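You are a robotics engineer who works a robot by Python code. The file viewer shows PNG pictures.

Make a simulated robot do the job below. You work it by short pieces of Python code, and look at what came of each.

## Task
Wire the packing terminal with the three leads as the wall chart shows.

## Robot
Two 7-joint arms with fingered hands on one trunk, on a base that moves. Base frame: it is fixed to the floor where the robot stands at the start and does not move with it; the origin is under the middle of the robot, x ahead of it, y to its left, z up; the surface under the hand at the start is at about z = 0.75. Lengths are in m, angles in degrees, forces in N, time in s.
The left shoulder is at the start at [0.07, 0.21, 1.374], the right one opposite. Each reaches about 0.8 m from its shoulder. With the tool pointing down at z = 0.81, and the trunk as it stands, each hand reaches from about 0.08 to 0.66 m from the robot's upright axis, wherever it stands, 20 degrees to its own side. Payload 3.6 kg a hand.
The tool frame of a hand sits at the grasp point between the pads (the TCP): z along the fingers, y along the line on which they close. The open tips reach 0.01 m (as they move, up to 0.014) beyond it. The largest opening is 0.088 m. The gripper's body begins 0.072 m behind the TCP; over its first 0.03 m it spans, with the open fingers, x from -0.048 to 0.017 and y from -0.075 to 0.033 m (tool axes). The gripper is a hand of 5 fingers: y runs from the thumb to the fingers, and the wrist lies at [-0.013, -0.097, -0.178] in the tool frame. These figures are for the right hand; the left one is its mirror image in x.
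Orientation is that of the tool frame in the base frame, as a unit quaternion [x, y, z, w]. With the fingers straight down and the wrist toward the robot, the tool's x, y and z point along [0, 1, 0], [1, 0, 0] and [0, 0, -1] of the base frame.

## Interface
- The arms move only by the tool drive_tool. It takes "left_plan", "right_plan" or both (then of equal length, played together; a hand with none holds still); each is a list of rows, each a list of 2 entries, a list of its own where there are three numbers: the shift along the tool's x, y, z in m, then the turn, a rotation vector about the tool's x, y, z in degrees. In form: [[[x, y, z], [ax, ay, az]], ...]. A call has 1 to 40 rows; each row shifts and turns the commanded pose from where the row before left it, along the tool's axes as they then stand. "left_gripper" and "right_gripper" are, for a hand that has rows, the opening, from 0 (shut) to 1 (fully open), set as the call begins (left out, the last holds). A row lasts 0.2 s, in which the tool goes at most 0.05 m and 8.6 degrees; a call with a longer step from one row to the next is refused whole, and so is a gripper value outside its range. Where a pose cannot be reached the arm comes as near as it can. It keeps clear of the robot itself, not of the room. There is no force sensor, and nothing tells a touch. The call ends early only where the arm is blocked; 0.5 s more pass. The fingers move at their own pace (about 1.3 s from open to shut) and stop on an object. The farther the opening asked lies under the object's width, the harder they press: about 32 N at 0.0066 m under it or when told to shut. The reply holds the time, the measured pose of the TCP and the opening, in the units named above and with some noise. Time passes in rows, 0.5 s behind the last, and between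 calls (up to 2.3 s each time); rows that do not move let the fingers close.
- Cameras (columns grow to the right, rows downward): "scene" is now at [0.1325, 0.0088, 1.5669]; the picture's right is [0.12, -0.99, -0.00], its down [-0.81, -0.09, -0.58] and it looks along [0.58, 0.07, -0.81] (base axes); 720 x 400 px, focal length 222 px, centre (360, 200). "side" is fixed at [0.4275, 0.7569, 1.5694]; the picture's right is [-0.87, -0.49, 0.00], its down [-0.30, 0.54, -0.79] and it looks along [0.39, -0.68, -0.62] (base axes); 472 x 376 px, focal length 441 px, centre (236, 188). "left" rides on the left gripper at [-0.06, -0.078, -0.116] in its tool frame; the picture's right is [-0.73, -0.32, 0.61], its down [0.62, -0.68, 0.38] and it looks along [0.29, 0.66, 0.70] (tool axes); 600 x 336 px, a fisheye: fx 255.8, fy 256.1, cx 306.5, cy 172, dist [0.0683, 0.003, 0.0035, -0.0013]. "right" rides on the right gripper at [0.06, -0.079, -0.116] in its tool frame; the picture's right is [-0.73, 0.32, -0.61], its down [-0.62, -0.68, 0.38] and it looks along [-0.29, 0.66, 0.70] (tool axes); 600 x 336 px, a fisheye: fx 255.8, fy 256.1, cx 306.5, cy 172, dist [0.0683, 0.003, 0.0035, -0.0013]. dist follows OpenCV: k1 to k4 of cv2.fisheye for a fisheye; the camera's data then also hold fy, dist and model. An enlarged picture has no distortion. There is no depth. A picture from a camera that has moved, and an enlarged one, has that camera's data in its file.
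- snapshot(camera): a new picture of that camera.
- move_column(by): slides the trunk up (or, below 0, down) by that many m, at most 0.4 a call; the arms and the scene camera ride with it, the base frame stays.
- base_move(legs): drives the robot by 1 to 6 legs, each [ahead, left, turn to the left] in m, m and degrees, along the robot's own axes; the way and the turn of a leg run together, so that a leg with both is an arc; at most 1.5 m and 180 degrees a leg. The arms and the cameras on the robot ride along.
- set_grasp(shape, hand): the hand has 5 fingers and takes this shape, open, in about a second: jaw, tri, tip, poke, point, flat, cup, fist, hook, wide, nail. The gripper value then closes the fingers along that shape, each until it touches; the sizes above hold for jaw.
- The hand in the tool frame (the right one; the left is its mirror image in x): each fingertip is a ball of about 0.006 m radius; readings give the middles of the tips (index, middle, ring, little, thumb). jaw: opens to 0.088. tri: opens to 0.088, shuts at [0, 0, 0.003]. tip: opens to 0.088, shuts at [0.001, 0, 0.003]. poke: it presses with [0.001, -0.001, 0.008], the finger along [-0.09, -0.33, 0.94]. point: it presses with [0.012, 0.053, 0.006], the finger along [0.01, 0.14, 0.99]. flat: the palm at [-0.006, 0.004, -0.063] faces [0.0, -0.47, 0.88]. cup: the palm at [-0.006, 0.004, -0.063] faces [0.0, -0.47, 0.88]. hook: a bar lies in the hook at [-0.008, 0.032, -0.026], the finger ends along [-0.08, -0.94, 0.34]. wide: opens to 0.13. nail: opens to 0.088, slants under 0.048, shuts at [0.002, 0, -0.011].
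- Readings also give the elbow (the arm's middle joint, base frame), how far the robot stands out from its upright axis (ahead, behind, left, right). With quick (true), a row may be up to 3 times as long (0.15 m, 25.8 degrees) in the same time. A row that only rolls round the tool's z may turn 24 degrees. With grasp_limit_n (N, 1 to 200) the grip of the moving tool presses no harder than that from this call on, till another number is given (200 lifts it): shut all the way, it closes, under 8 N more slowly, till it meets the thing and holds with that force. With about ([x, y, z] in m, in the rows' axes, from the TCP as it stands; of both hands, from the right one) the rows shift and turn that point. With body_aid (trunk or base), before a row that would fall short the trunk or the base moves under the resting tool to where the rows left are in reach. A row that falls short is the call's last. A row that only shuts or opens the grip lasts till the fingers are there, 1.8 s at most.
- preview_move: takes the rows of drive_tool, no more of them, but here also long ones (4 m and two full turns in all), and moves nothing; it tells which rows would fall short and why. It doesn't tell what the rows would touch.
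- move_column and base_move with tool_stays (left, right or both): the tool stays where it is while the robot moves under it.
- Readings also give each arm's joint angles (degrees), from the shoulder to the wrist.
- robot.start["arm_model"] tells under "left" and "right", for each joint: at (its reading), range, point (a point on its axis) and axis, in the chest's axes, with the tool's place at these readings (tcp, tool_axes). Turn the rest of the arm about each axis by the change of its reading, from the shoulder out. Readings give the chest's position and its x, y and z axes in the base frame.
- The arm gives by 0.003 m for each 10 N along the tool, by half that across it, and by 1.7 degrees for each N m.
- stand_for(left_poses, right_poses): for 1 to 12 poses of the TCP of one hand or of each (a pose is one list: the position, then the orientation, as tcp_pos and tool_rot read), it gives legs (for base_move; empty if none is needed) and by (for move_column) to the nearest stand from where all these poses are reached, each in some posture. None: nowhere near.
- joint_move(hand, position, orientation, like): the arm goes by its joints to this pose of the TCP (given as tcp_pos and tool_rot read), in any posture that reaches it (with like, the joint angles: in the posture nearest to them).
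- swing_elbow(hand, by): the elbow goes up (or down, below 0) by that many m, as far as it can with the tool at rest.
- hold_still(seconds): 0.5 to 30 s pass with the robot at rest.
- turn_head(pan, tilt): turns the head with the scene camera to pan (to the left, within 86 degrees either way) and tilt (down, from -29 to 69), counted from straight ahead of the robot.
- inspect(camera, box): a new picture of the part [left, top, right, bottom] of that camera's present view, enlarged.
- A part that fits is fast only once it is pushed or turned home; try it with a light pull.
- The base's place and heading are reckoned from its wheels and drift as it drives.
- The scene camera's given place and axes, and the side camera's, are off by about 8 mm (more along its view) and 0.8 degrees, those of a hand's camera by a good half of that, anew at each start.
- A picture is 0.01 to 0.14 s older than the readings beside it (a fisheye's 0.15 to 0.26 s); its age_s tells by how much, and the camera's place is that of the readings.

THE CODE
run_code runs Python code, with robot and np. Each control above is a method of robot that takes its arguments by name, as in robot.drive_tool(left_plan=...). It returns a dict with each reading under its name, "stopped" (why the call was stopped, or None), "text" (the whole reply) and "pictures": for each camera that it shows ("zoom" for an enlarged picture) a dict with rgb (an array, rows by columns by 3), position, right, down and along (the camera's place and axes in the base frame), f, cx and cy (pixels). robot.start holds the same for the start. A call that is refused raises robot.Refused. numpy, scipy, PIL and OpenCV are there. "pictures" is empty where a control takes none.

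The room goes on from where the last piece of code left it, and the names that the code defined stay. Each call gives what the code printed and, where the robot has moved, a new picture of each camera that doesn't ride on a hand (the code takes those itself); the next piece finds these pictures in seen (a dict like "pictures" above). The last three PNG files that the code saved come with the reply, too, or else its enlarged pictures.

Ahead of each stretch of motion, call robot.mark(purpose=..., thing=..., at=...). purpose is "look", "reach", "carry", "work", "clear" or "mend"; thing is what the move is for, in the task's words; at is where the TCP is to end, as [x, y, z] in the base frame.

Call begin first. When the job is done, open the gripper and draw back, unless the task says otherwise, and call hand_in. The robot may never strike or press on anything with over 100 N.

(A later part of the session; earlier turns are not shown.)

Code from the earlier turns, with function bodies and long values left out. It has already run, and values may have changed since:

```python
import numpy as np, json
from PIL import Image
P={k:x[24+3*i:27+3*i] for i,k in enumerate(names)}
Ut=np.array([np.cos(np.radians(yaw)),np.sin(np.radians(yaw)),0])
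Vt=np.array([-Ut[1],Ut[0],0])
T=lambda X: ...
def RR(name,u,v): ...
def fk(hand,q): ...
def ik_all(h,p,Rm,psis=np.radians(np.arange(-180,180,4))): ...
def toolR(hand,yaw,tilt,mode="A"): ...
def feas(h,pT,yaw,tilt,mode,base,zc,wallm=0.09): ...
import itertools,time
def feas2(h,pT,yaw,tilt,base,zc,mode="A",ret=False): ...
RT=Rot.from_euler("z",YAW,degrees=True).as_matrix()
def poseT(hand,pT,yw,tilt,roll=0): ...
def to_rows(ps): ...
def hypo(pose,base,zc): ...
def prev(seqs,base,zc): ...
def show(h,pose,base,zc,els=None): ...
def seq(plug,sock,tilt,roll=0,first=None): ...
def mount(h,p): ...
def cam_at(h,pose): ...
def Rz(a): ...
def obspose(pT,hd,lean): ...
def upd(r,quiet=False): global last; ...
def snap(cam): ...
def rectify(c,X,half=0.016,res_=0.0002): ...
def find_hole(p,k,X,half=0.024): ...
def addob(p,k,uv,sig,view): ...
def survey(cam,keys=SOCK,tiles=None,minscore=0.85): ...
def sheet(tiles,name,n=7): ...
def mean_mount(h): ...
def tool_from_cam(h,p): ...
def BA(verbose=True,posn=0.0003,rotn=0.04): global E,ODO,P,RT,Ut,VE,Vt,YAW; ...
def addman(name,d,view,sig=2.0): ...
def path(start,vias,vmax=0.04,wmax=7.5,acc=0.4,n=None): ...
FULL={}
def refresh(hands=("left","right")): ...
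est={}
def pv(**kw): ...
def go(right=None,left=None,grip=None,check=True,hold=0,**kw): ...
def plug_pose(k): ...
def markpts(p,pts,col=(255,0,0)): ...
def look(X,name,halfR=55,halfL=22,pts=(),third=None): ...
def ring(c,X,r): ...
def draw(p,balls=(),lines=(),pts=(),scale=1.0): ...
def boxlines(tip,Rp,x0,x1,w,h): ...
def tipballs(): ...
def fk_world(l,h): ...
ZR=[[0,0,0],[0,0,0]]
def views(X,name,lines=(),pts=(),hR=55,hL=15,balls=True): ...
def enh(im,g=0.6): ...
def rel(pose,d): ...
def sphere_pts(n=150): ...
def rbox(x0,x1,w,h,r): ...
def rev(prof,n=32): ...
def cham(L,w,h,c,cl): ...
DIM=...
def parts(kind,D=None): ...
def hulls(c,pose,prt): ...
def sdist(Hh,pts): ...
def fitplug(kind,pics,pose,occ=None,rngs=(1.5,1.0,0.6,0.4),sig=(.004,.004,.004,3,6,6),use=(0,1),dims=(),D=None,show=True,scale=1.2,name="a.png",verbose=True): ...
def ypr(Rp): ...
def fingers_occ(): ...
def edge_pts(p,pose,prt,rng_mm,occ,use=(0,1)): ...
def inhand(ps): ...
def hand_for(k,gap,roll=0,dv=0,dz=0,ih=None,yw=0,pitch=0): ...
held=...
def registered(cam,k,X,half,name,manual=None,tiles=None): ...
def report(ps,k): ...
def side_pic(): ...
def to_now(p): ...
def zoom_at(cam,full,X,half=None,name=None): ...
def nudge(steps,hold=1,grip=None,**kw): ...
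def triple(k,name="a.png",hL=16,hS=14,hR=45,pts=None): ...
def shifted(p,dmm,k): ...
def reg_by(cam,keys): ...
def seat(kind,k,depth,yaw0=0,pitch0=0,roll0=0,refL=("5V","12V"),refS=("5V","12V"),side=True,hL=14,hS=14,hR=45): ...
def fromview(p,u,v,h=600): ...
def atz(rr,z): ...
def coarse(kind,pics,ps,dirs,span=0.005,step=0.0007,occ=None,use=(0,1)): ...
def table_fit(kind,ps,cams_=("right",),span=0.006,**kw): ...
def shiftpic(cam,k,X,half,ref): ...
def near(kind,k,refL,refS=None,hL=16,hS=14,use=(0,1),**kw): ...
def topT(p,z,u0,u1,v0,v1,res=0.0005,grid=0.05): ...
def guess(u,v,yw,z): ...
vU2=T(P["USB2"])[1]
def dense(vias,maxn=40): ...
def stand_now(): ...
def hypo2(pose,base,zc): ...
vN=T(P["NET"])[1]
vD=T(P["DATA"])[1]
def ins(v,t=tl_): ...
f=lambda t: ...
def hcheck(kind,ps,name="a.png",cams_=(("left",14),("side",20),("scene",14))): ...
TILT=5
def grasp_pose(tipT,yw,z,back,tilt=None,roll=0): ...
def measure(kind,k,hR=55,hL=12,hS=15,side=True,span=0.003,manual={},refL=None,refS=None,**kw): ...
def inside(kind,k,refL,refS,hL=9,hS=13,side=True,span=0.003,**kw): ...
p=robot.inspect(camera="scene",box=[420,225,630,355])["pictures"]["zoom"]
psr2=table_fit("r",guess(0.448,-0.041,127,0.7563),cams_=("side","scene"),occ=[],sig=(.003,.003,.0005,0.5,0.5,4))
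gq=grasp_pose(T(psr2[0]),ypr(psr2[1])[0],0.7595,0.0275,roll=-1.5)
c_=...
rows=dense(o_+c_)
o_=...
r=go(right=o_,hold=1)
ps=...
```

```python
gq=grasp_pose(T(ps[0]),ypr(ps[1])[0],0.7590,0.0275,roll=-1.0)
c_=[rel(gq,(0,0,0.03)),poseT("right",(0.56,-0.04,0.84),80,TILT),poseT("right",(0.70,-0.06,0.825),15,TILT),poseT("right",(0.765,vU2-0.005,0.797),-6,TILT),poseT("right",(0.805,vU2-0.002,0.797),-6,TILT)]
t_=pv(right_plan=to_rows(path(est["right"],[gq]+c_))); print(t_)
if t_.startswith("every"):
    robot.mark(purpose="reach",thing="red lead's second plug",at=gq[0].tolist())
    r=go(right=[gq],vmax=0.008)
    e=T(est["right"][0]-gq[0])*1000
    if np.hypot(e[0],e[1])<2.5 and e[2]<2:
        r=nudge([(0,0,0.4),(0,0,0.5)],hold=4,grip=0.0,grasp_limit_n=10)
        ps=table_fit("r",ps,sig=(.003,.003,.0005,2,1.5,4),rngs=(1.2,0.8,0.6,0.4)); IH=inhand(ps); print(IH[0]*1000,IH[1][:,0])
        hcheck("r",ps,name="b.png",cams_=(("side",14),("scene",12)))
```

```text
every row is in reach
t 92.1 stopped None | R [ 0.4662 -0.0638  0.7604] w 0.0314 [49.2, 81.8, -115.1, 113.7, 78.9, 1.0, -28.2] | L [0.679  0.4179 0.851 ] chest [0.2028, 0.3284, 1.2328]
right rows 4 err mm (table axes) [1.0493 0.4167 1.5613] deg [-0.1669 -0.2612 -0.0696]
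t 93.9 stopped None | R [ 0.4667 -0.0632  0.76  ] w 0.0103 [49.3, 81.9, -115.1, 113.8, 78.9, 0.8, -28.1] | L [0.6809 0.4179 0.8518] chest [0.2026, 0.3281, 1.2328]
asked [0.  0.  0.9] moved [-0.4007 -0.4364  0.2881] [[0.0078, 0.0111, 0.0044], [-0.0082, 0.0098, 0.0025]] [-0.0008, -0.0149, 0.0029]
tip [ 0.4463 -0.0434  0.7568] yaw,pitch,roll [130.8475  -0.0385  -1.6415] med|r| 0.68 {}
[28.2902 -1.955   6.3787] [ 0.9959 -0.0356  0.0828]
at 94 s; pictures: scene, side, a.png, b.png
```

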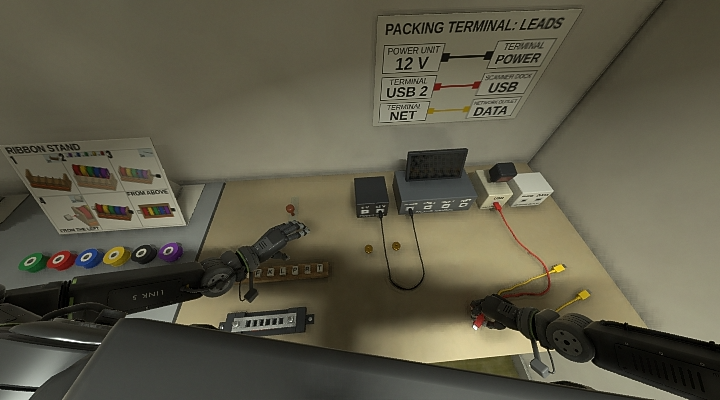

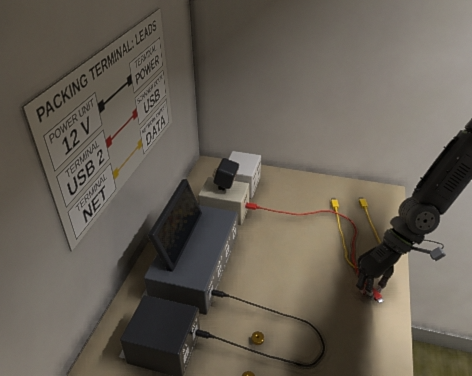

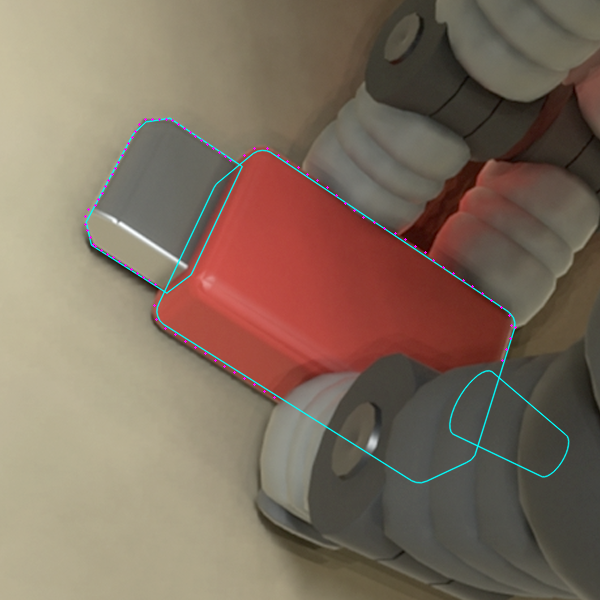

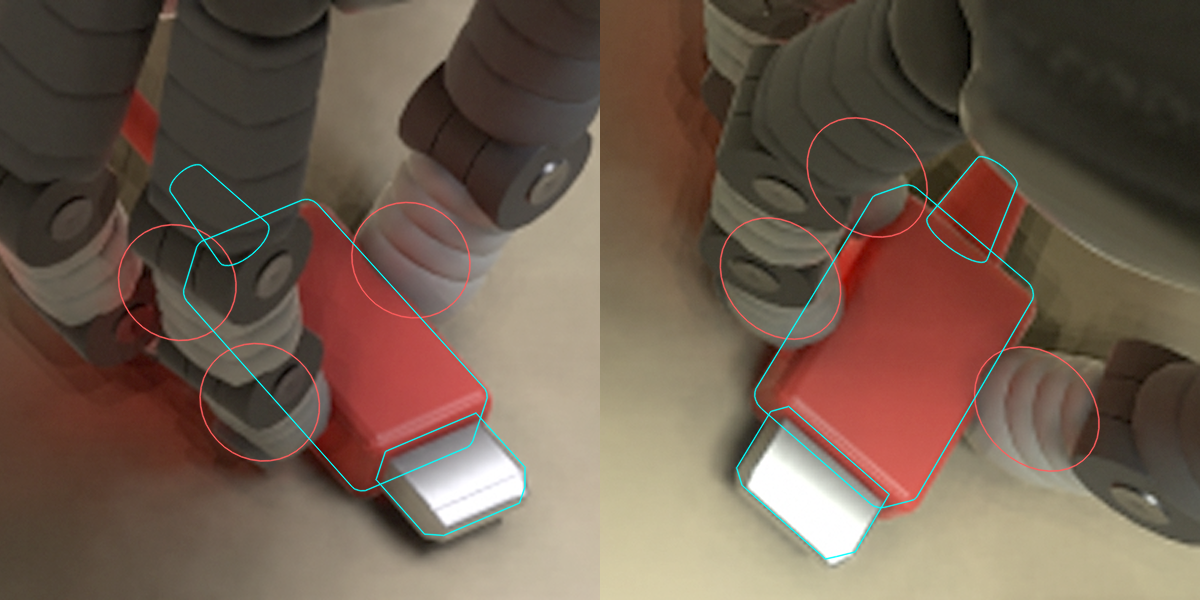

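```python
n_=T(ps[1][:,0]); robot.mark(purpose="reach",thing="red lead's second plug",at=(est["right"][0]+0.003*ps[1][:,0]).tolist())
r=nudge([(0,0,0),(0,0,0.4),(2.8*n_[0],2.8*n_[1],0),(0,0,-0.9)],hold=0,grip=0.29)
r=nudge([(0,0,0.2),(0,0,0.4)],hold=4,grip=0.0,grasp_limit_n=10)
ps=table_fit("r",ps,sig=(.003,.003,.0005,2,1.5,4),rngs=(1.2,0.8,0.6,0.4)); IH=inhand(ps); print(IH[0]*1000,IH[1][:,0],T(est["right"][0]))
```

```text
t 96.1 stopped None | R [ 0.4649 -0.0624  0.7602] w 0.0249 [49.7, 81.3, -116.2, 113.3, 81.0, 1.6, -30.1] | L [0.6809 0.4182 0.8518] chest [0.203, 0.3292, 1.2371]
asked [-1.8313  2.1181 -0.5   ] moved [-1.9573  2.5756 -0.2169] [[0.0082, 0.0195, 0.004], [-0.0068, 0.0184, 0.0026]] [-0.0002, -0.0212, 0.0036]
t 97.9 stopped None | R [ 0.4647 -0.0626  0.7604] w 0.0091 [49.4, 81.5, -115.9, 113.4, 81.3, 1.4, -30.5] | L [0.6811 0.418  0.8518] chest [0.2032, 0.3291, 1.237]
asked [0.  0.  0.6] moved [-0.1909 -0.1872  0.136 ] [[0.0078, 0.0107, 0.0035], [-0.009, 0.0109, 0.0034]] [-0.0009, -0.0137, 0.0033]
tip [ 0.4451 -0.0411  0.7569] yaw,pitch,roll [131.135    0.7189  -1.8777] med|r| 0.71 {}
[27.6562 -1.32    6.2761] [ 0.9965 -0.0399  0.0737] [ 0.4637 -0.0622  0.7608]
at 98 s; pictures: scene, side, a.png
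```

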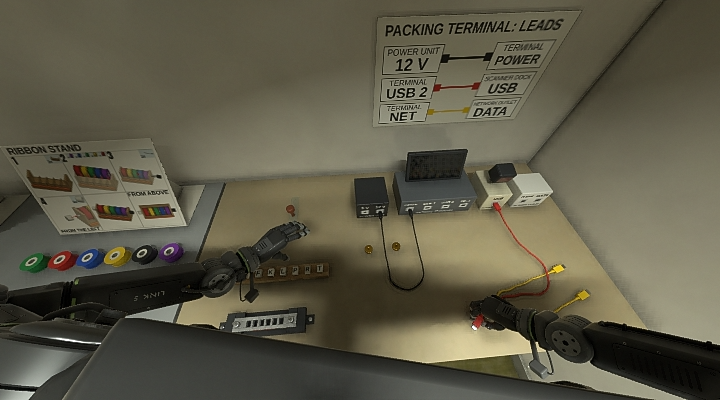

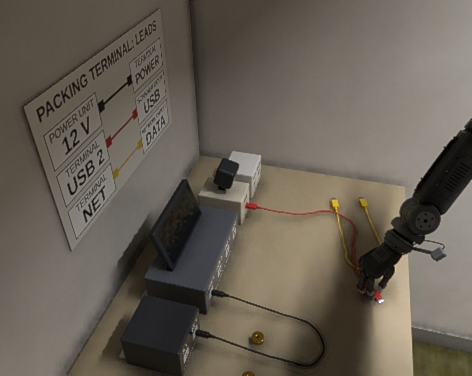

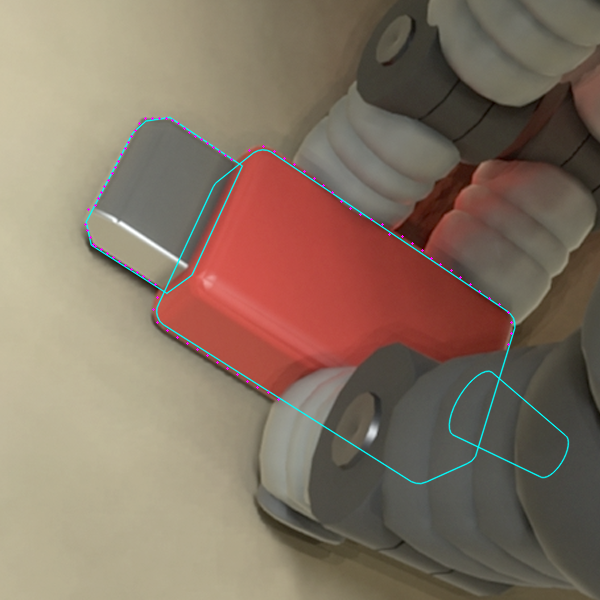

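```python
IH=(IH[0]+IH[1]@np.array([-0.0012,0.001,-0.0005]),IH[1])
end=hand_for("USB2",0.012,0); eT=T(end[0]); print(eT)
c_=[rel(est["right"],(0,0,0.025)),poseT("right",(0.555,-0.045,0.825),80,TILT),poseT("right",(0.69,-0.06,0.812),14,TILT),rel(end,(-0.02,0,0.002)),end]
t_=pv(right_plan=to_rows(path(est["right"],c_+[hand_for("USB2",-0.019,0,dv=0.003)]))); print(t_)
if t_.startswith("every"):
    robot.mark(purpose="carry",thing="red lead's second plug to the terminal's USB 2 socket",at=end[0].tolist())
    r=go(right=c_,vmax=0.035,hold=1)
    print(r["right_fingertips"]); ps,pics,qa=measure("r","USB2",hL=13,hS=17,span=0.005)
```

```text
[ 0.7727 -0.0716  0.7966]
every row is in reach
t 103.9 stopped None | R [ 0.7721 -0.0734  0.7978] w 0.0091 [77.7, 23.0, -122.0, 71.0, 60.8, -76.6, 146.3] | L [0.6806 0.4191 0.8494] chest [0.2048, 0.3295, 1.234]
right rows 22 err mm (table axes) [-0.3389 -0.6039  2.356 ] deg [0.1867 0.0074 0.0454]
[[0.0078, 0.0107, 0.0035], [-0.009, 0.0109, 0.0034], [-0.0225, -0.004, -0.0554], [-0.0313, -0.0034, -0.0591], [0.0, -0.014, 0.0024]]
left socket score 0.97 area 0.91 shift mm [-0.5553  1.3002]
side socket not found 0.6100779
right cam alone: tip vs USB2: gap 10.2 mm, left -1.06, up 2.68; yaw,pitch,roll [1.  0.5 0.6]
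tip [ 0.8007 -0.07    0.7932] yaw,pitch,roll [-0.0733 -1.1555  2.2695] med|r| 0.46 {}
tip vs USB2: gap 10.9 mm, left 0.43, up 1.36; yaw,pitch,roll [-0.1 -1.2  2.3]
at 104 s; pictures: scene, side, c.png, a.png, b.png
```

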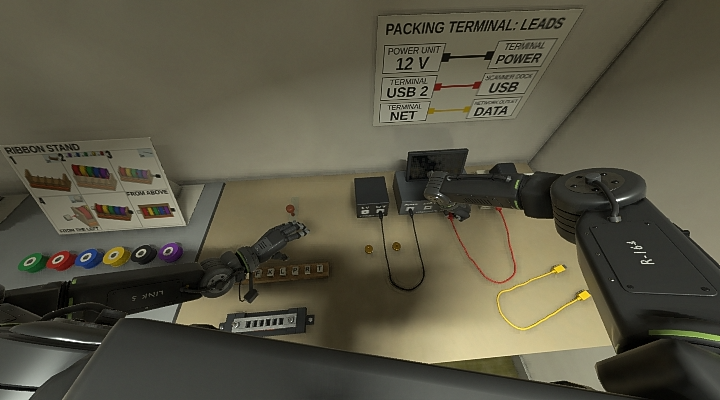

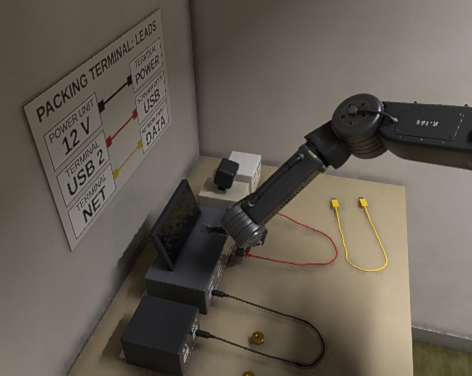

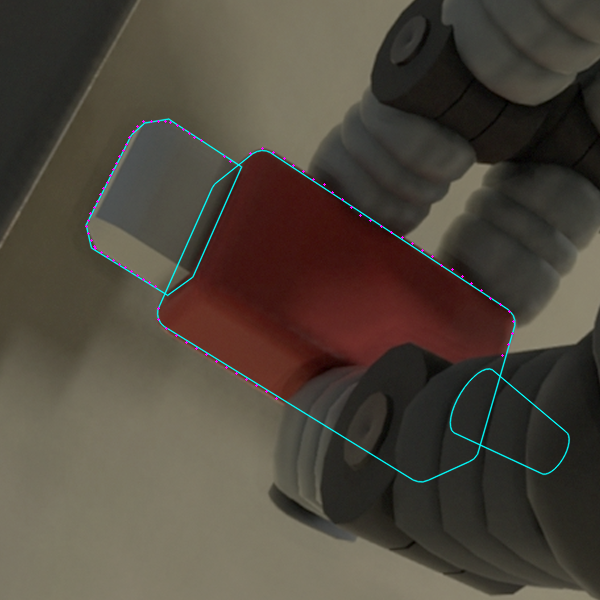

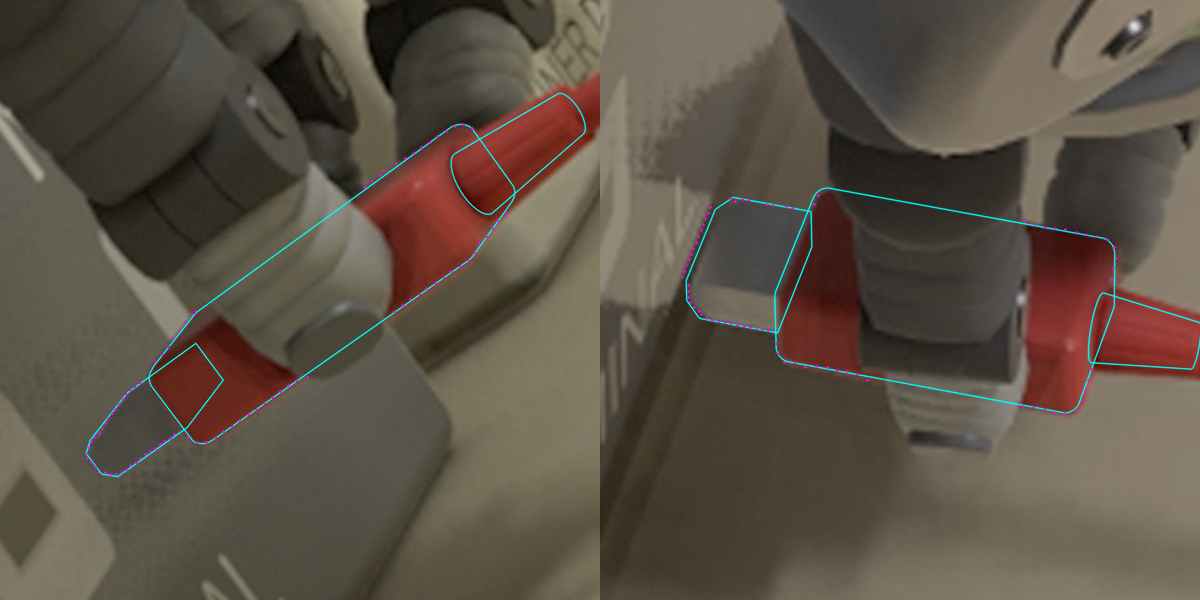

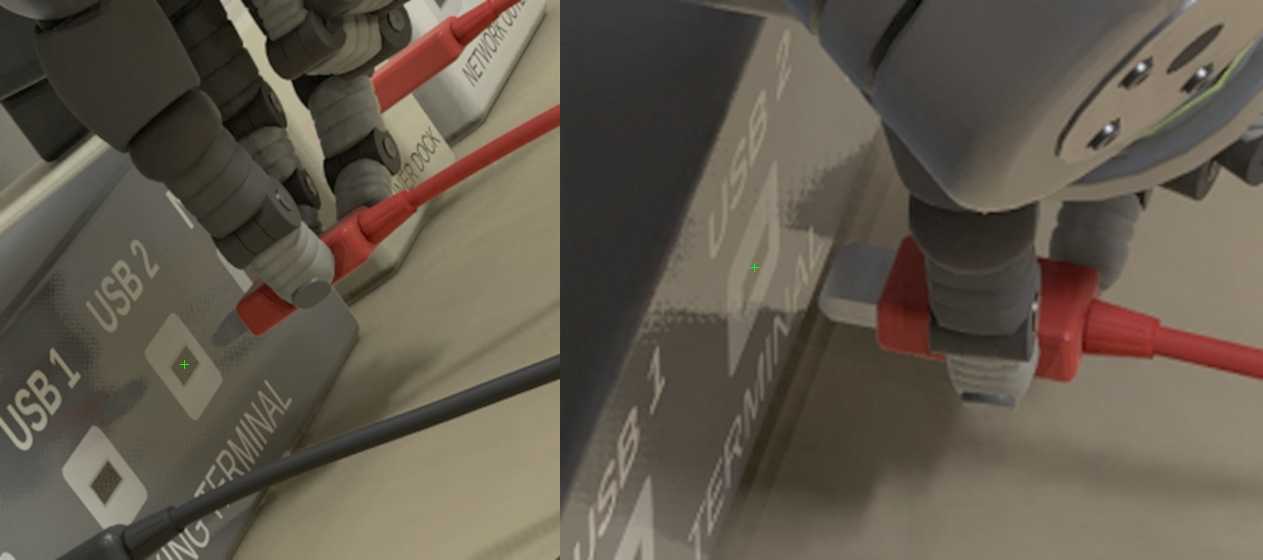

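```python
IH=inhand(ps)
end=hand_for("USB2",0.0025,0.9)
r=go(right=[end],vmax=0.006,hold=0)
def close_fit(kind,k,refL,sh=(0,0),hL=11,hS=14):
    FULL["side"]=to_now(snap("side")); h=held(); mid=P[k]-0.02*Ut
    pics=[shiftpic("left",k,mid,hL,refL),shifted(zoom_at("side",FULL["side"],mid,hS,"side_m"),sh,k)]
    h2=coarse(kind,pics,h,[Ut,Vt,np.array([0,0,1.])],0.002,0.001)
    ps=fitplug(kind,pics,h2,rngs=(1.2,0.9,0.6,0.4),sig=(.003,.003,.003,1.5,2,2)); report(ps,k); print("by the arm:",end=" "); report(h,k)
    Image.fromarray(np.hstack([enh(draw(q,pts=[P[k]],scale=520/q["rgb"].shape[0]),0.7) for q in pics])).save("b.png"); return ps
ps=close_fit("r","USB2",["USB1"])
```

```text
t 105.0 stopped None | R [ 0.7804 -0.0723  0.794 ] w 0.0091 [76.8, 21.1, -122.1, 68.3, 59.6, -76.8, 146.9] | L [0.6806 0.4191 0.8494] chest [0.2048, 0.3295, 1.234]
right rows 4 err mm (table axes) [-1.7514  0.8449 -2.1317] deg [-0.3017 -0.0066 -0.0989]
tip [ 0.8082 -0.069   0.7914] yaw,pitch,roll [-0.2185 -0.2119  1.3721] med|r| 0.46 {}
tip vs USB2: gap 3.4 mm, left 1.35, up -0.45; yaw,pitch,roll [-0.2 -0.2  1.4]
by the arm: tip vs USB2: gap 4.3 mm, left 0.77, up -2.17; yaw,pitch,roll [-0.1 -0.1  0.6]
at 105 s; pictures: scene, side, a.png, b.png
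```

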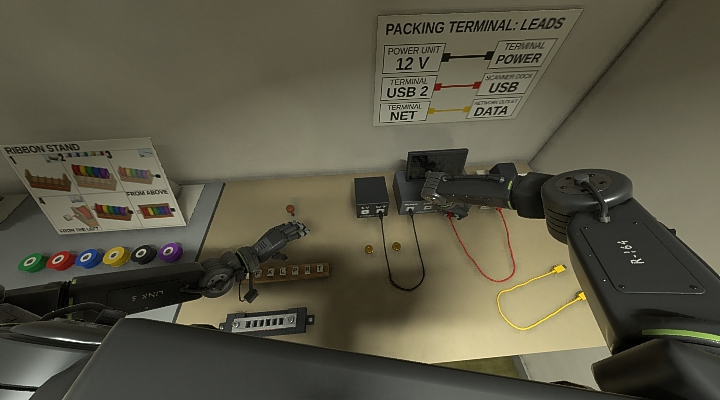

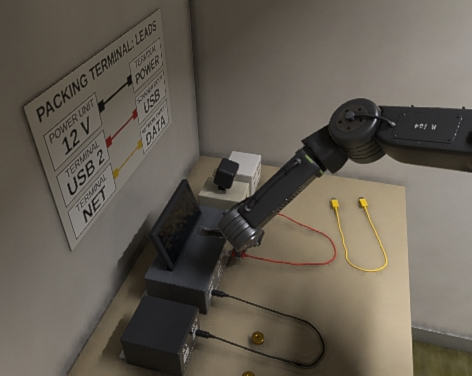

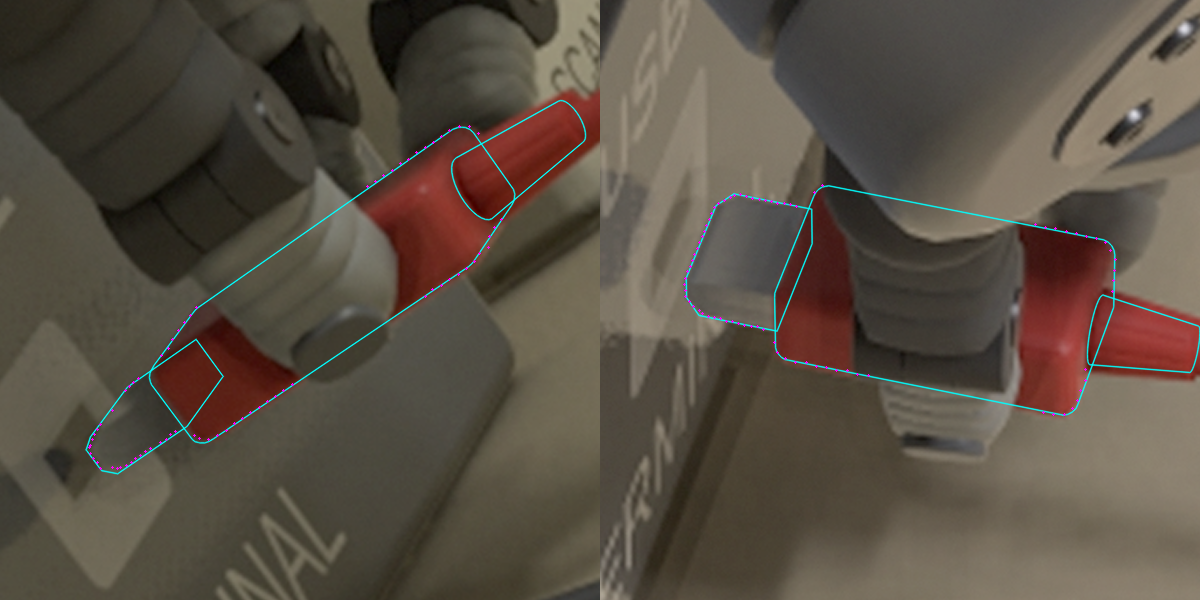

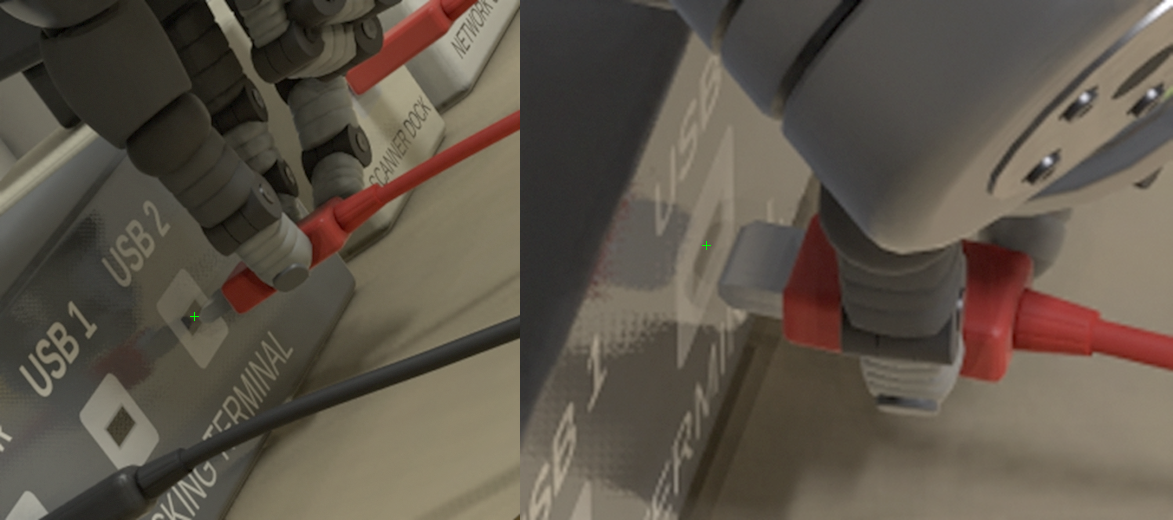

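```python
IH=inhand(ps)
robot.mark(purpose="work",thing="red lead's second plug into the terminal's USB 2 socket",at=hand_for("USB2",-0.0092,0)[0].tolist())
r=nudge([(1.8,-1.1,0.6)],hold=1)
ps=close_fit("r","USB2",["USB1"])
```

```text
t 105.5 stopped None | R [ 0.7831 -0.0746  0.795 ] w 0.0091 [76.9, 21.1, -122.0, 67.8, 59.7, -76.7, 146.4] | L [0.6806 0.4192 0.8494] chest [0.2049, 0.3295, 1.234]
asked [ 1.8 -1.1  0.6] moved [ 4.8071 -2.0764  1.2605] [[0.0078, 0.0107, 0.0035], [-0.009, 0.0109, 0.0034]] [0.0, -0.014, 0.0024]
tip [ 0.8105 -0.0721  0.7906] yaw,pitch,roll [-0.1767 -0.1768  0.647 ] med|r| 0.43 {}
tip vs USB2: gap 1.2 mm, left -1.67, up -1.21; yaw,pitch,roll [-0.2 -0.2  0.6]
by the arm: tip vs USB2: gap -1.4 mm, left -0.72, up 0.79; yaw,pitch,roll [-0.2 -0.3  1.3]
at 105 s; pictures: scene, side, a.png, b.png
```

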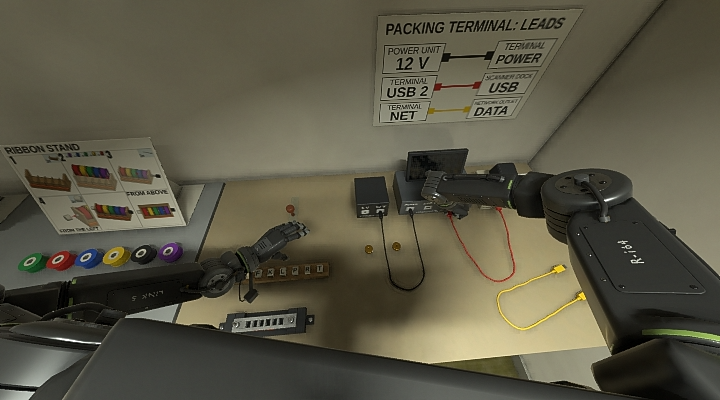

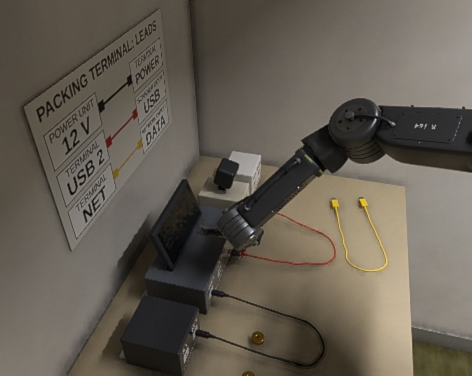

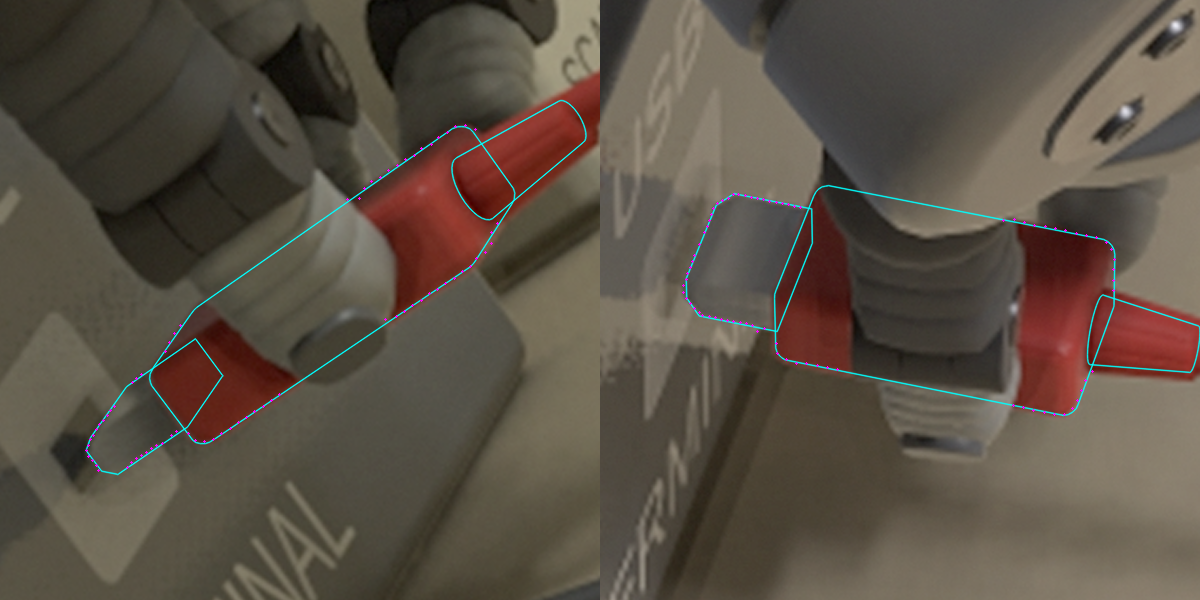

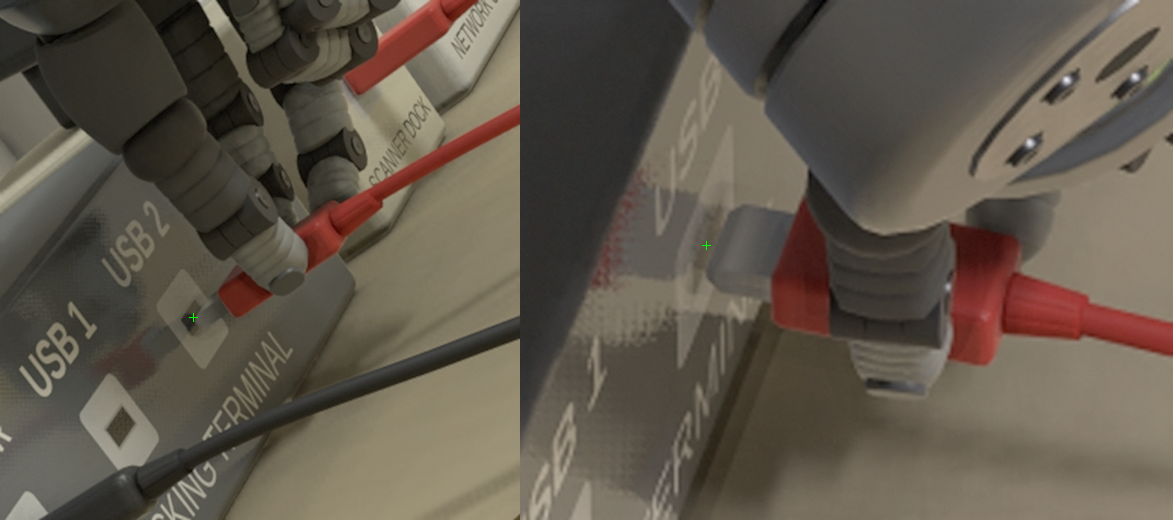

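```python
def settle(s=0.6):
    p0=est["right"][0].copy(); upd(robot.hold_still(seconds=s)); refresh(); print("drift",T(est["right"][0]-p0)*1000)
IH=inhand(ps); settle(0.7)
ps=close_fit("r","USB2",["USB1"])
```

```text
t 106.2 stopped None | R [ 0.7832 -0.0749  0.7952] w 0.0091 [76.9, 21.1, -122.0, 67.8, 59.7, -76.7, 146.4] | L [0.6806 0.4192 0.8494] chest [0.2049, 0.3296, 1.234]
drift [ 0.103  -0.1797  0.0879]
tip [ 0.8104 -0.0712  0.792 ] yaw,pitch,roll [-0.401  -0.3152  0.7954] med|r| 0.43 {}
tip vs USB2: gap 1.2 mm, left -0.85, up 0.18; yaw,pitch,roll [-0.4 -0.3  0.8]
by the arm: tip vs USB2: gap 1.1 mm, left -1.85, up -1.11; yaw,pitch,roll [-0.2 -0.2  0.6]
at 106 s; pictures: scene, side, a.png, b.png
```

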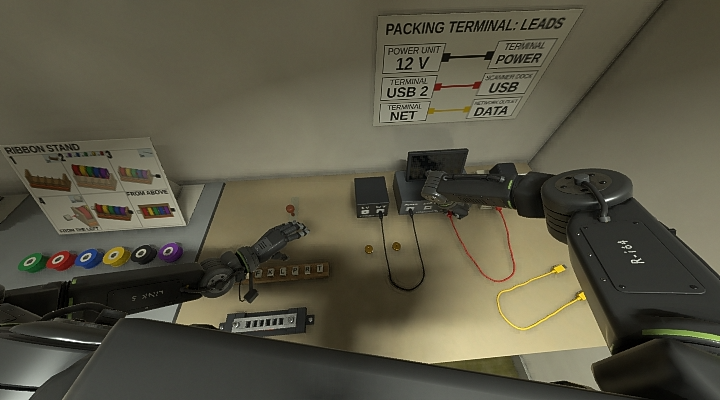

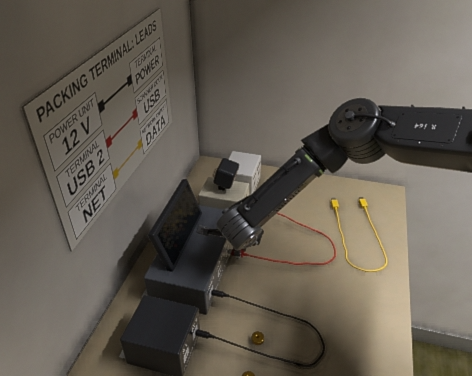

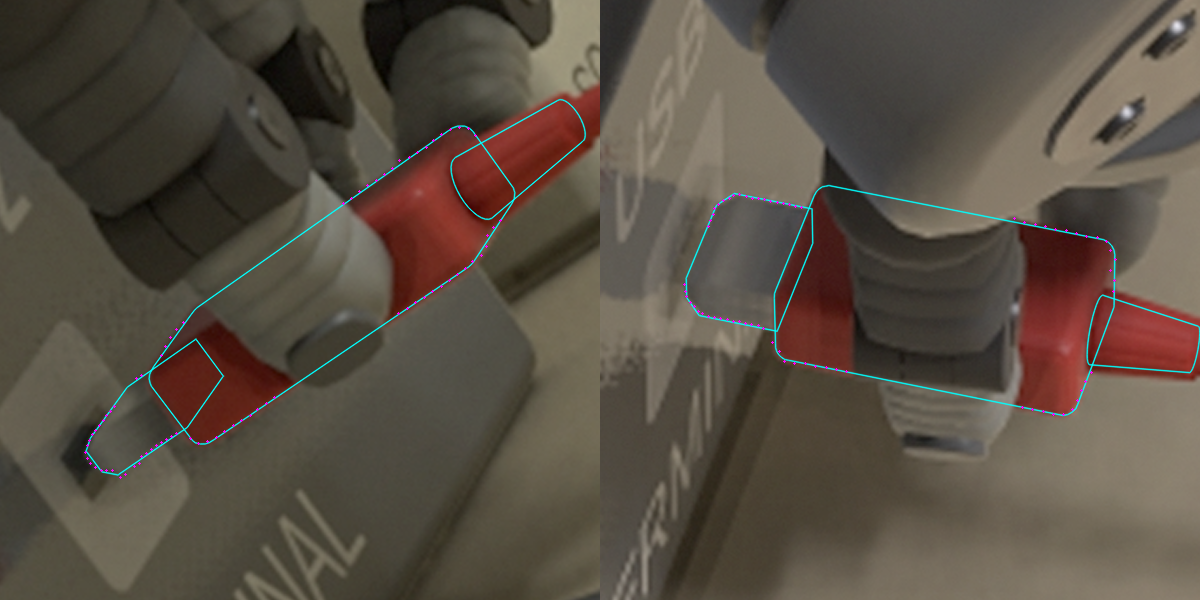

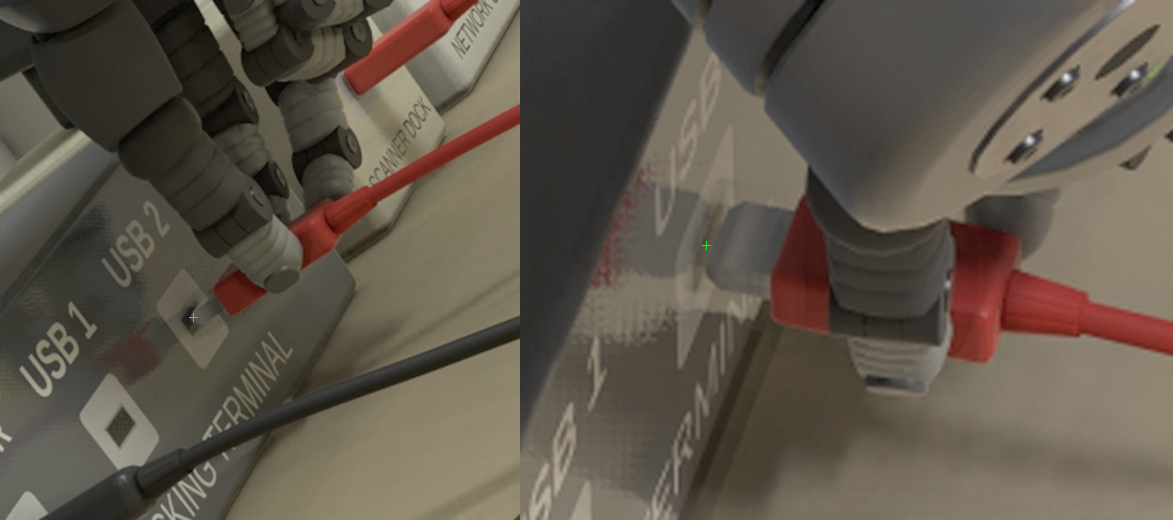

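```python
IH=inhand(ps)
r=nudge([(0.3,0.9,-0.1),(1.7,0,0),(2,0.1,0)],hold=0)
r=nudge([(2,0.9,0),(2.5,1.0,0),(2.5,0.8,0),(2,0.3,0)],hold=2,grip=0.0,grasp_limit_n=20)
ps=inside("r","USB2",["USB1"],(0,0),hL=11,span=0.004)
```

```text
t 107.0 stopped None | R [ 0.7871 -0.0737  0.7935] w 0.0092 [76.5, 20.4, -121.8, 66.4, 59.9, -76.5, 145.7] | L [0.6803 0.4192 0.8495] chest [0.2044, 0.3294, 1.234]
asked [ 4.   1.  -0.1] moved [ 0.315  -0.6069 -2.1667] [[0.0067, 0.01, 0.0041], [-0.009, 0.0109, 0.0034]] [-0.0011, -0.0144, 0.0033]
t 108.2 stopped None | R [ 0.7946 -0.072   0.7957] w 0.0084 [75.9, 18.6, -121.0, 62.6, 60.7, -76.4, 143.6] | L [0.6792 0.4181 0.8503] chest [0.2036, 0.3295, 1.2338]
asked [9. 3. 0.] moved [10.6388  3.0485  1.3809] [[0.0065, 0.0105, 0.004], [-0.0086, 0.0115, 0.0031]] [-0.0022, -0.0115, 0.0012]
tip [ 0.8196 -0.0698  0.792 ] yaw,pitch,roll [-0.8962 -1.0613  0.5561] med|r| 0.28 {}
tip vs USB2: gap -8.0 mm, left 0.60, up 0.12; yaw,pitch,roll [-0.9 -1.1  0.6]
at 108 s; pictures: scene, side, a.png
```

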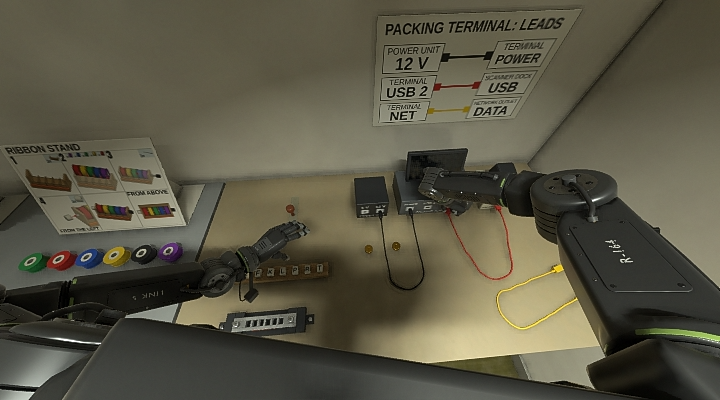

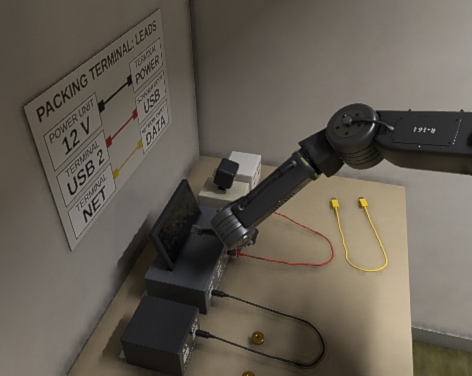

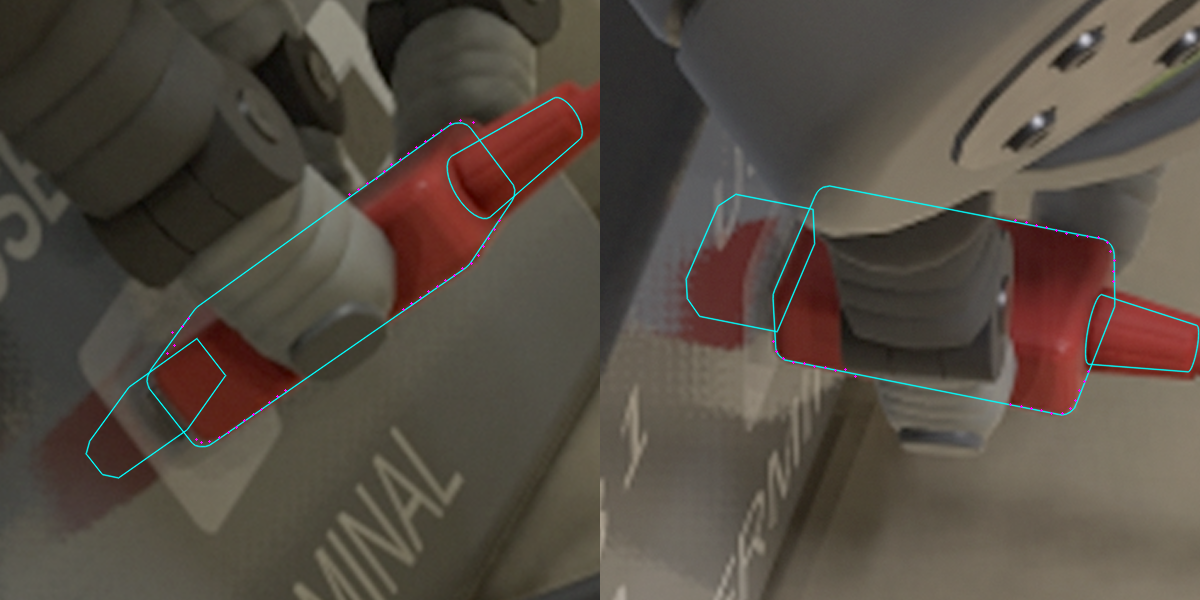

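```python
IH=inhand(ps)
r=nudge([(2.2,0.3,0),(2.2,0.6,0)],hold=1)
ps=inside("r","USB2",["USB1"],(0,0),hL=11,span=0.003,name="b.png")
d=T(ps[0]-P["USB2"])*1000
if d[0]>8.9:
    IH=inhand(ps)
    robot.mark(purpose="work",thing="light pull on the red plug in USB 2",at=(est["right"][0]-0.002*Ut).tolist())
    r=nudge([(-3.2,-1.3,0),(-3,-1.2,0),(-2.3,-0.5,0)],hold=2)
    ps=inside("r","USB2",["USB1"],(0,0),hL=11,span=0.003)
```

```text
t 109.0 stopped None | R [ 0.7951 -0.0718  0.7966] w 0.0077 [75.5, 18.0, -120.7, 61.1, 61.0, -76.3, 142.8] | L [0.679  0.4178 0.8517] chest [0.2002, 0.3267, 1.2333]
asked [4.4 0.9 0. ] moved [ 0.732  -0.4325 -0.711 ] [[0.008, 0.0104, 0.0037], [-0.0086, 0.0115, 0.0031]] [-0.0022, -0.0115, 0.0012]
tip [ 0.8208 -0.0696  0.792 ] yaw,pitch,roll [ 0.2254 -0.8124  0.4175] med|r| 0.28 {}
tip vs USB2: gap -9.2 mm, left 0.76, up 0.13; yaw,pitch,roll [ 0.2 -0.8  0.4]
t 110.2 stopped None | R [ 0.7928 -0.074   0.7957] w 0.0068 [76.0, 19.6, -120.8, 64.3, 60.1, -76.7, 144.5] | L [0.6795 0.4186 0.8506] chest [0.205, 0.3281, 1.2331]
asked [-8.5 -3.   0. ] moved [-3.8025 -1.9068  0.681 ] [[0.0148, 0.0083, 0.0027], [-0.008, 0.0099, 0.0024]] [0.0004, -0.014, 0.0034]
tip [ 0.821  -0.0697  0.7919] yaw,pitch,roll [ 0.283  -0.3582  0.2124] med|r| 0.29 {}
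tip vs USB2: gap -9.3 mm, left 0.67, up 0.00; yaw,pitch,roll [ 0.3 -0.4  0.2]
at 110 s; pictures: scene, side, b.png, a.png
```

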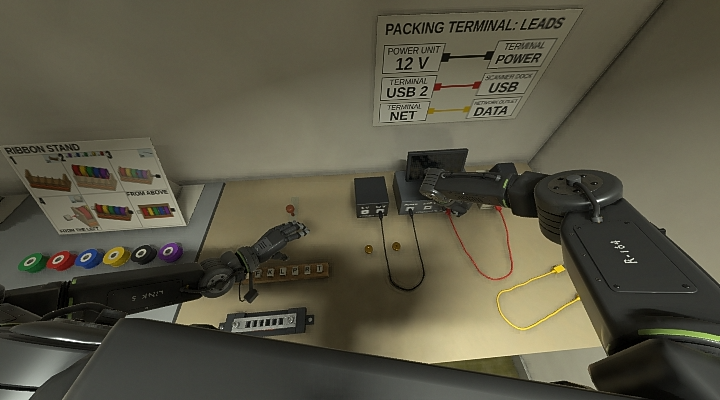

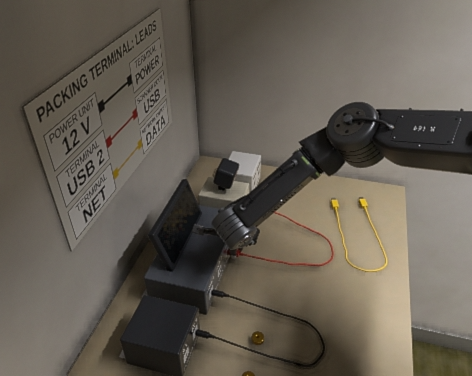

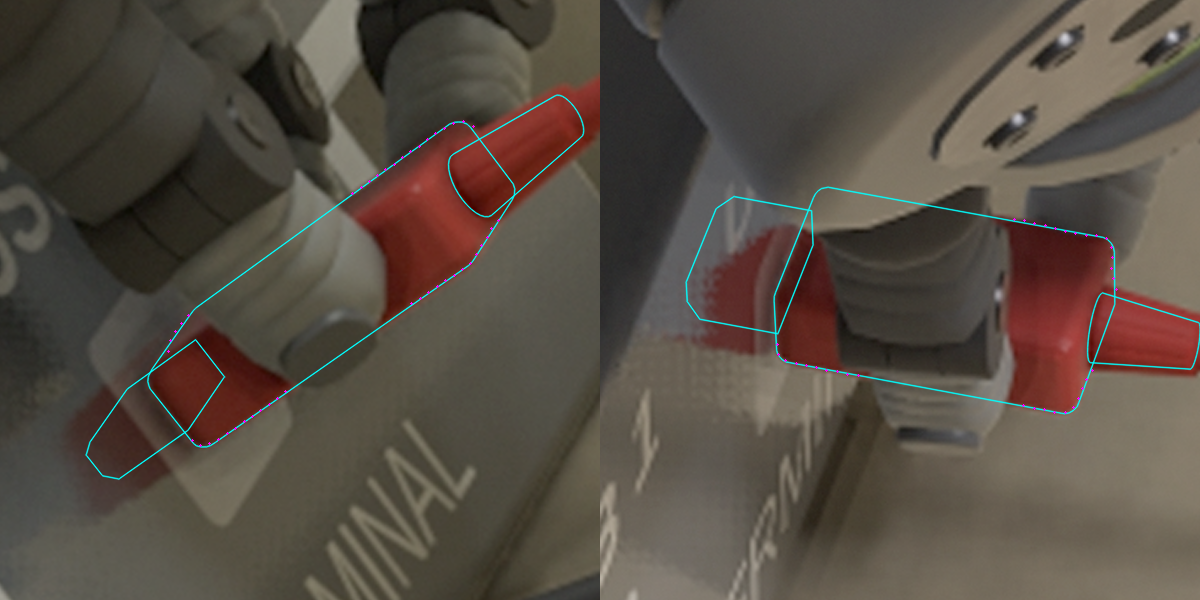

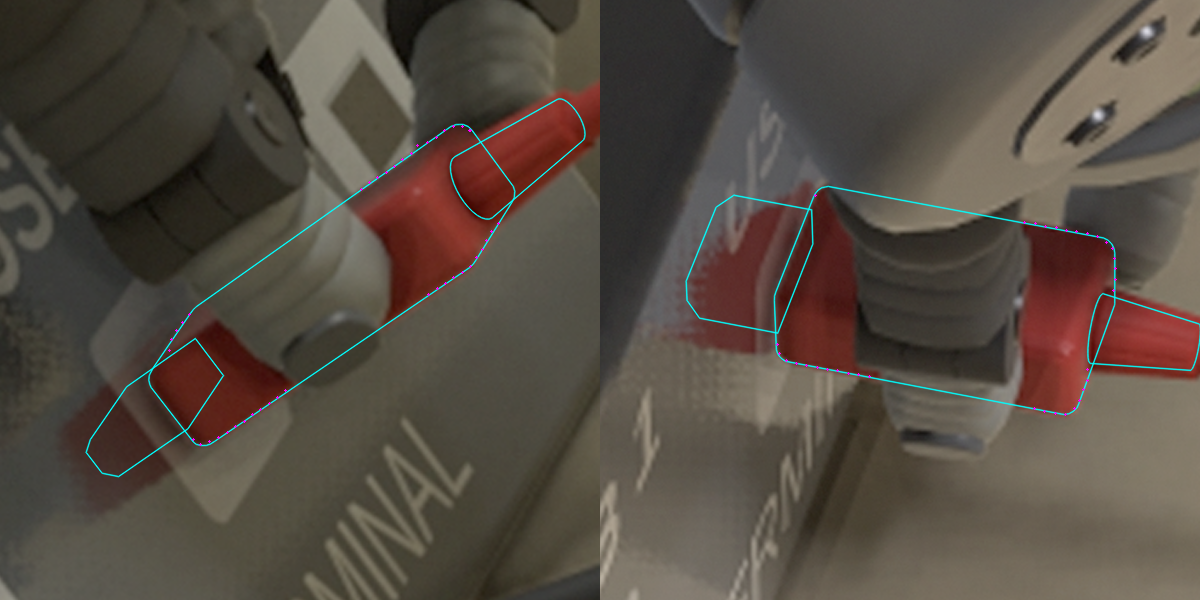

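```python
FULL["scene"]=snap("scene"); FULL["side"]=to_now(snap("side"))
DIM["y"]=dict(nl=10.,nw=11.7,nh=8.,bl=30.,bw=15.5,bh=13.5,r=1.5)
psy1=table_fit("y",guess(0.588,-0.381,-77,0.758),cams_=("side",),occ=[],sig=(.003,.003,.0002,0.3,0.3,4),span=0.008,name="a.png")
psy2=table_fit("y",guess(0.510,-0.403,-71,0.758),cams_=("side",),occ=[],sig=(.003,.003,.0002,0.3,0.3,4),span=0.008,name="b.png")
gy1=grasp_pose(T(psy1[0]),ypr(psy1[1])[0],0.761,0.027,tilt=8); gy2=grasp_pose(T(psy2[0]),ypr(psy2[1])[0],0.761,0.027,tilt=8)
def ins(v,t=8): return [poseT("right",(0.765,v,0.797),-3,t),poseT("right",(0.805,v+0.003,0.797),-3,t),poseT("right",(0.78,v,0.845),-3,t)]
up_=[rel(est["right"],(-0.012,0,0.03)),poseT("right",(0.75,-0.12,0.87),0,8)]
def yseq(): return [poseT("right",(0.72,-0.20,0.86),-10,8),rel(gy1,(0,0,0.06)),gy1,rel(gy1,(0,0,0.035)),poseT("right",(0.69,-0.25,0.83),-30,8)]+ins(vN)+[poseT("right",(0.66,-0.28,0.85),-40,8),rel(gy2,(0,0,0.05)),gy2,rel(gy2,(0,0,0.035)),poseT("right",(0.65,-0.39,0.83),-30,8)]+ins(vD)
f=lambda t:"OK" if t.startswith("every") else t[29:110]
for bu,bv,bh,zc in itertools.product((0.27,0.31),(0.16,0.22),(5,18),(1.27,1.32)):
    base=(bu,bv,bh)
    print(base,zc,f(pv(right_plan=to_rows([est["right"]]+up_+[hypo2(p,base,zc) for p in yseq()]))))
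```

```text
tip [ 0.5866 -0.3803  0.758 ] yaw,pitch,roll [-73.759    2.7191   4.4408] med|r| 0.49 {}
tip [ 0.511 -0.404  0.758] yaw,pitch,roll [-69.7568   3.0797   4.5706] med|r| 0.67 {}
(0.27, 0.16, 5) 1.27 row 4, 5, 6, 7, 8, 11, 12, 13, 14, 15 (row 4: joint 6, 7 at its end (1 is at the 
(0.27, 0.16, 5) 1.32 row 4, 5, 6, 7, 11, 12, 13, 14, 15, 17 (row 4: joint 6, 7 at its end (1 is at the
(0.27, 0.16, 18) 1.27 row 4, 5, 6, 7, 8, 11, 12, 13, 14, 15 (row 4: joint 6, 7 at its end (1 is at the 
(0.27, 0.16, 18) 1.32 row 4, 5, 6, 7, 11, 12 (row 4: joint 6, 7 at its end (1 is at the shoulder); shor
(0.27, 0.22, 5) 1.27 row 4, 17 (row 4: joint 6, 7 at its end (1 is at the shoulder); short by 0.044 m 
(0.27, 0.22, 5) 1.32 row 16, 17, 18 (row 16: the arm is stretched; short by 0.015 m and 3.0 degrees; a
(0.27, 0.22, 18) 1.27 row 4, 12 (row 4: joint 7 at its end (1 is at the shoulder); short by 0.12 m and 
(0.27, 0.22, 18) 1.32 row 17 (row 17: the arm is stretched; short by 0.037 m and 0.0 degrees; another p
(0.31, 0.16, 5) 1.27 row 3, 4, 5, 6, 7, 8, 11, 12, 13, 14, 15 (row 3: joint 6, 7 at its end (1 is at t
(0.31, 0.16, 5) 1.32 row 3, 4, 5, 6, 7, 8, 11, 12, 13, 14, 15 (row 3: joint 6, 7 at its end (1 is at t
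(0.31, 0.16, 18) 1.27 row 3, 4, 5, 6, 7, 8, 10, 11, 12, 13, 14, 15 (row 3: joint 6, 7 at its end (1 is 
(0.31, 0.16, 18) 1.32 row 3, 4, 5, 6, 7, 8, 11, 12, 13, 14 (row 3: joint 6, 7 at its end (1 is at the s
(0.31, 0.22, 5) 1.27 row 4, 5, 6, 7 (row 4: joint 6, 7 at its end (1 is at the shoulder); short by 0.1
(0.31, 0.22, 5) 1.32 row 17 (row 17: the arm is stretched; short by 0.014 m and 0.0 degrees; another p
(0.31, 0.22, 18) 1.27 row 4, 5, 6, 7, 8, 11, 12 (row 4: joint 3, 7 at its end (1 is at the shoulder); s
(0.31, 0.22, 18) 1.32 OK
at 110 s; pictures: scene, side, a.png, b.png
```

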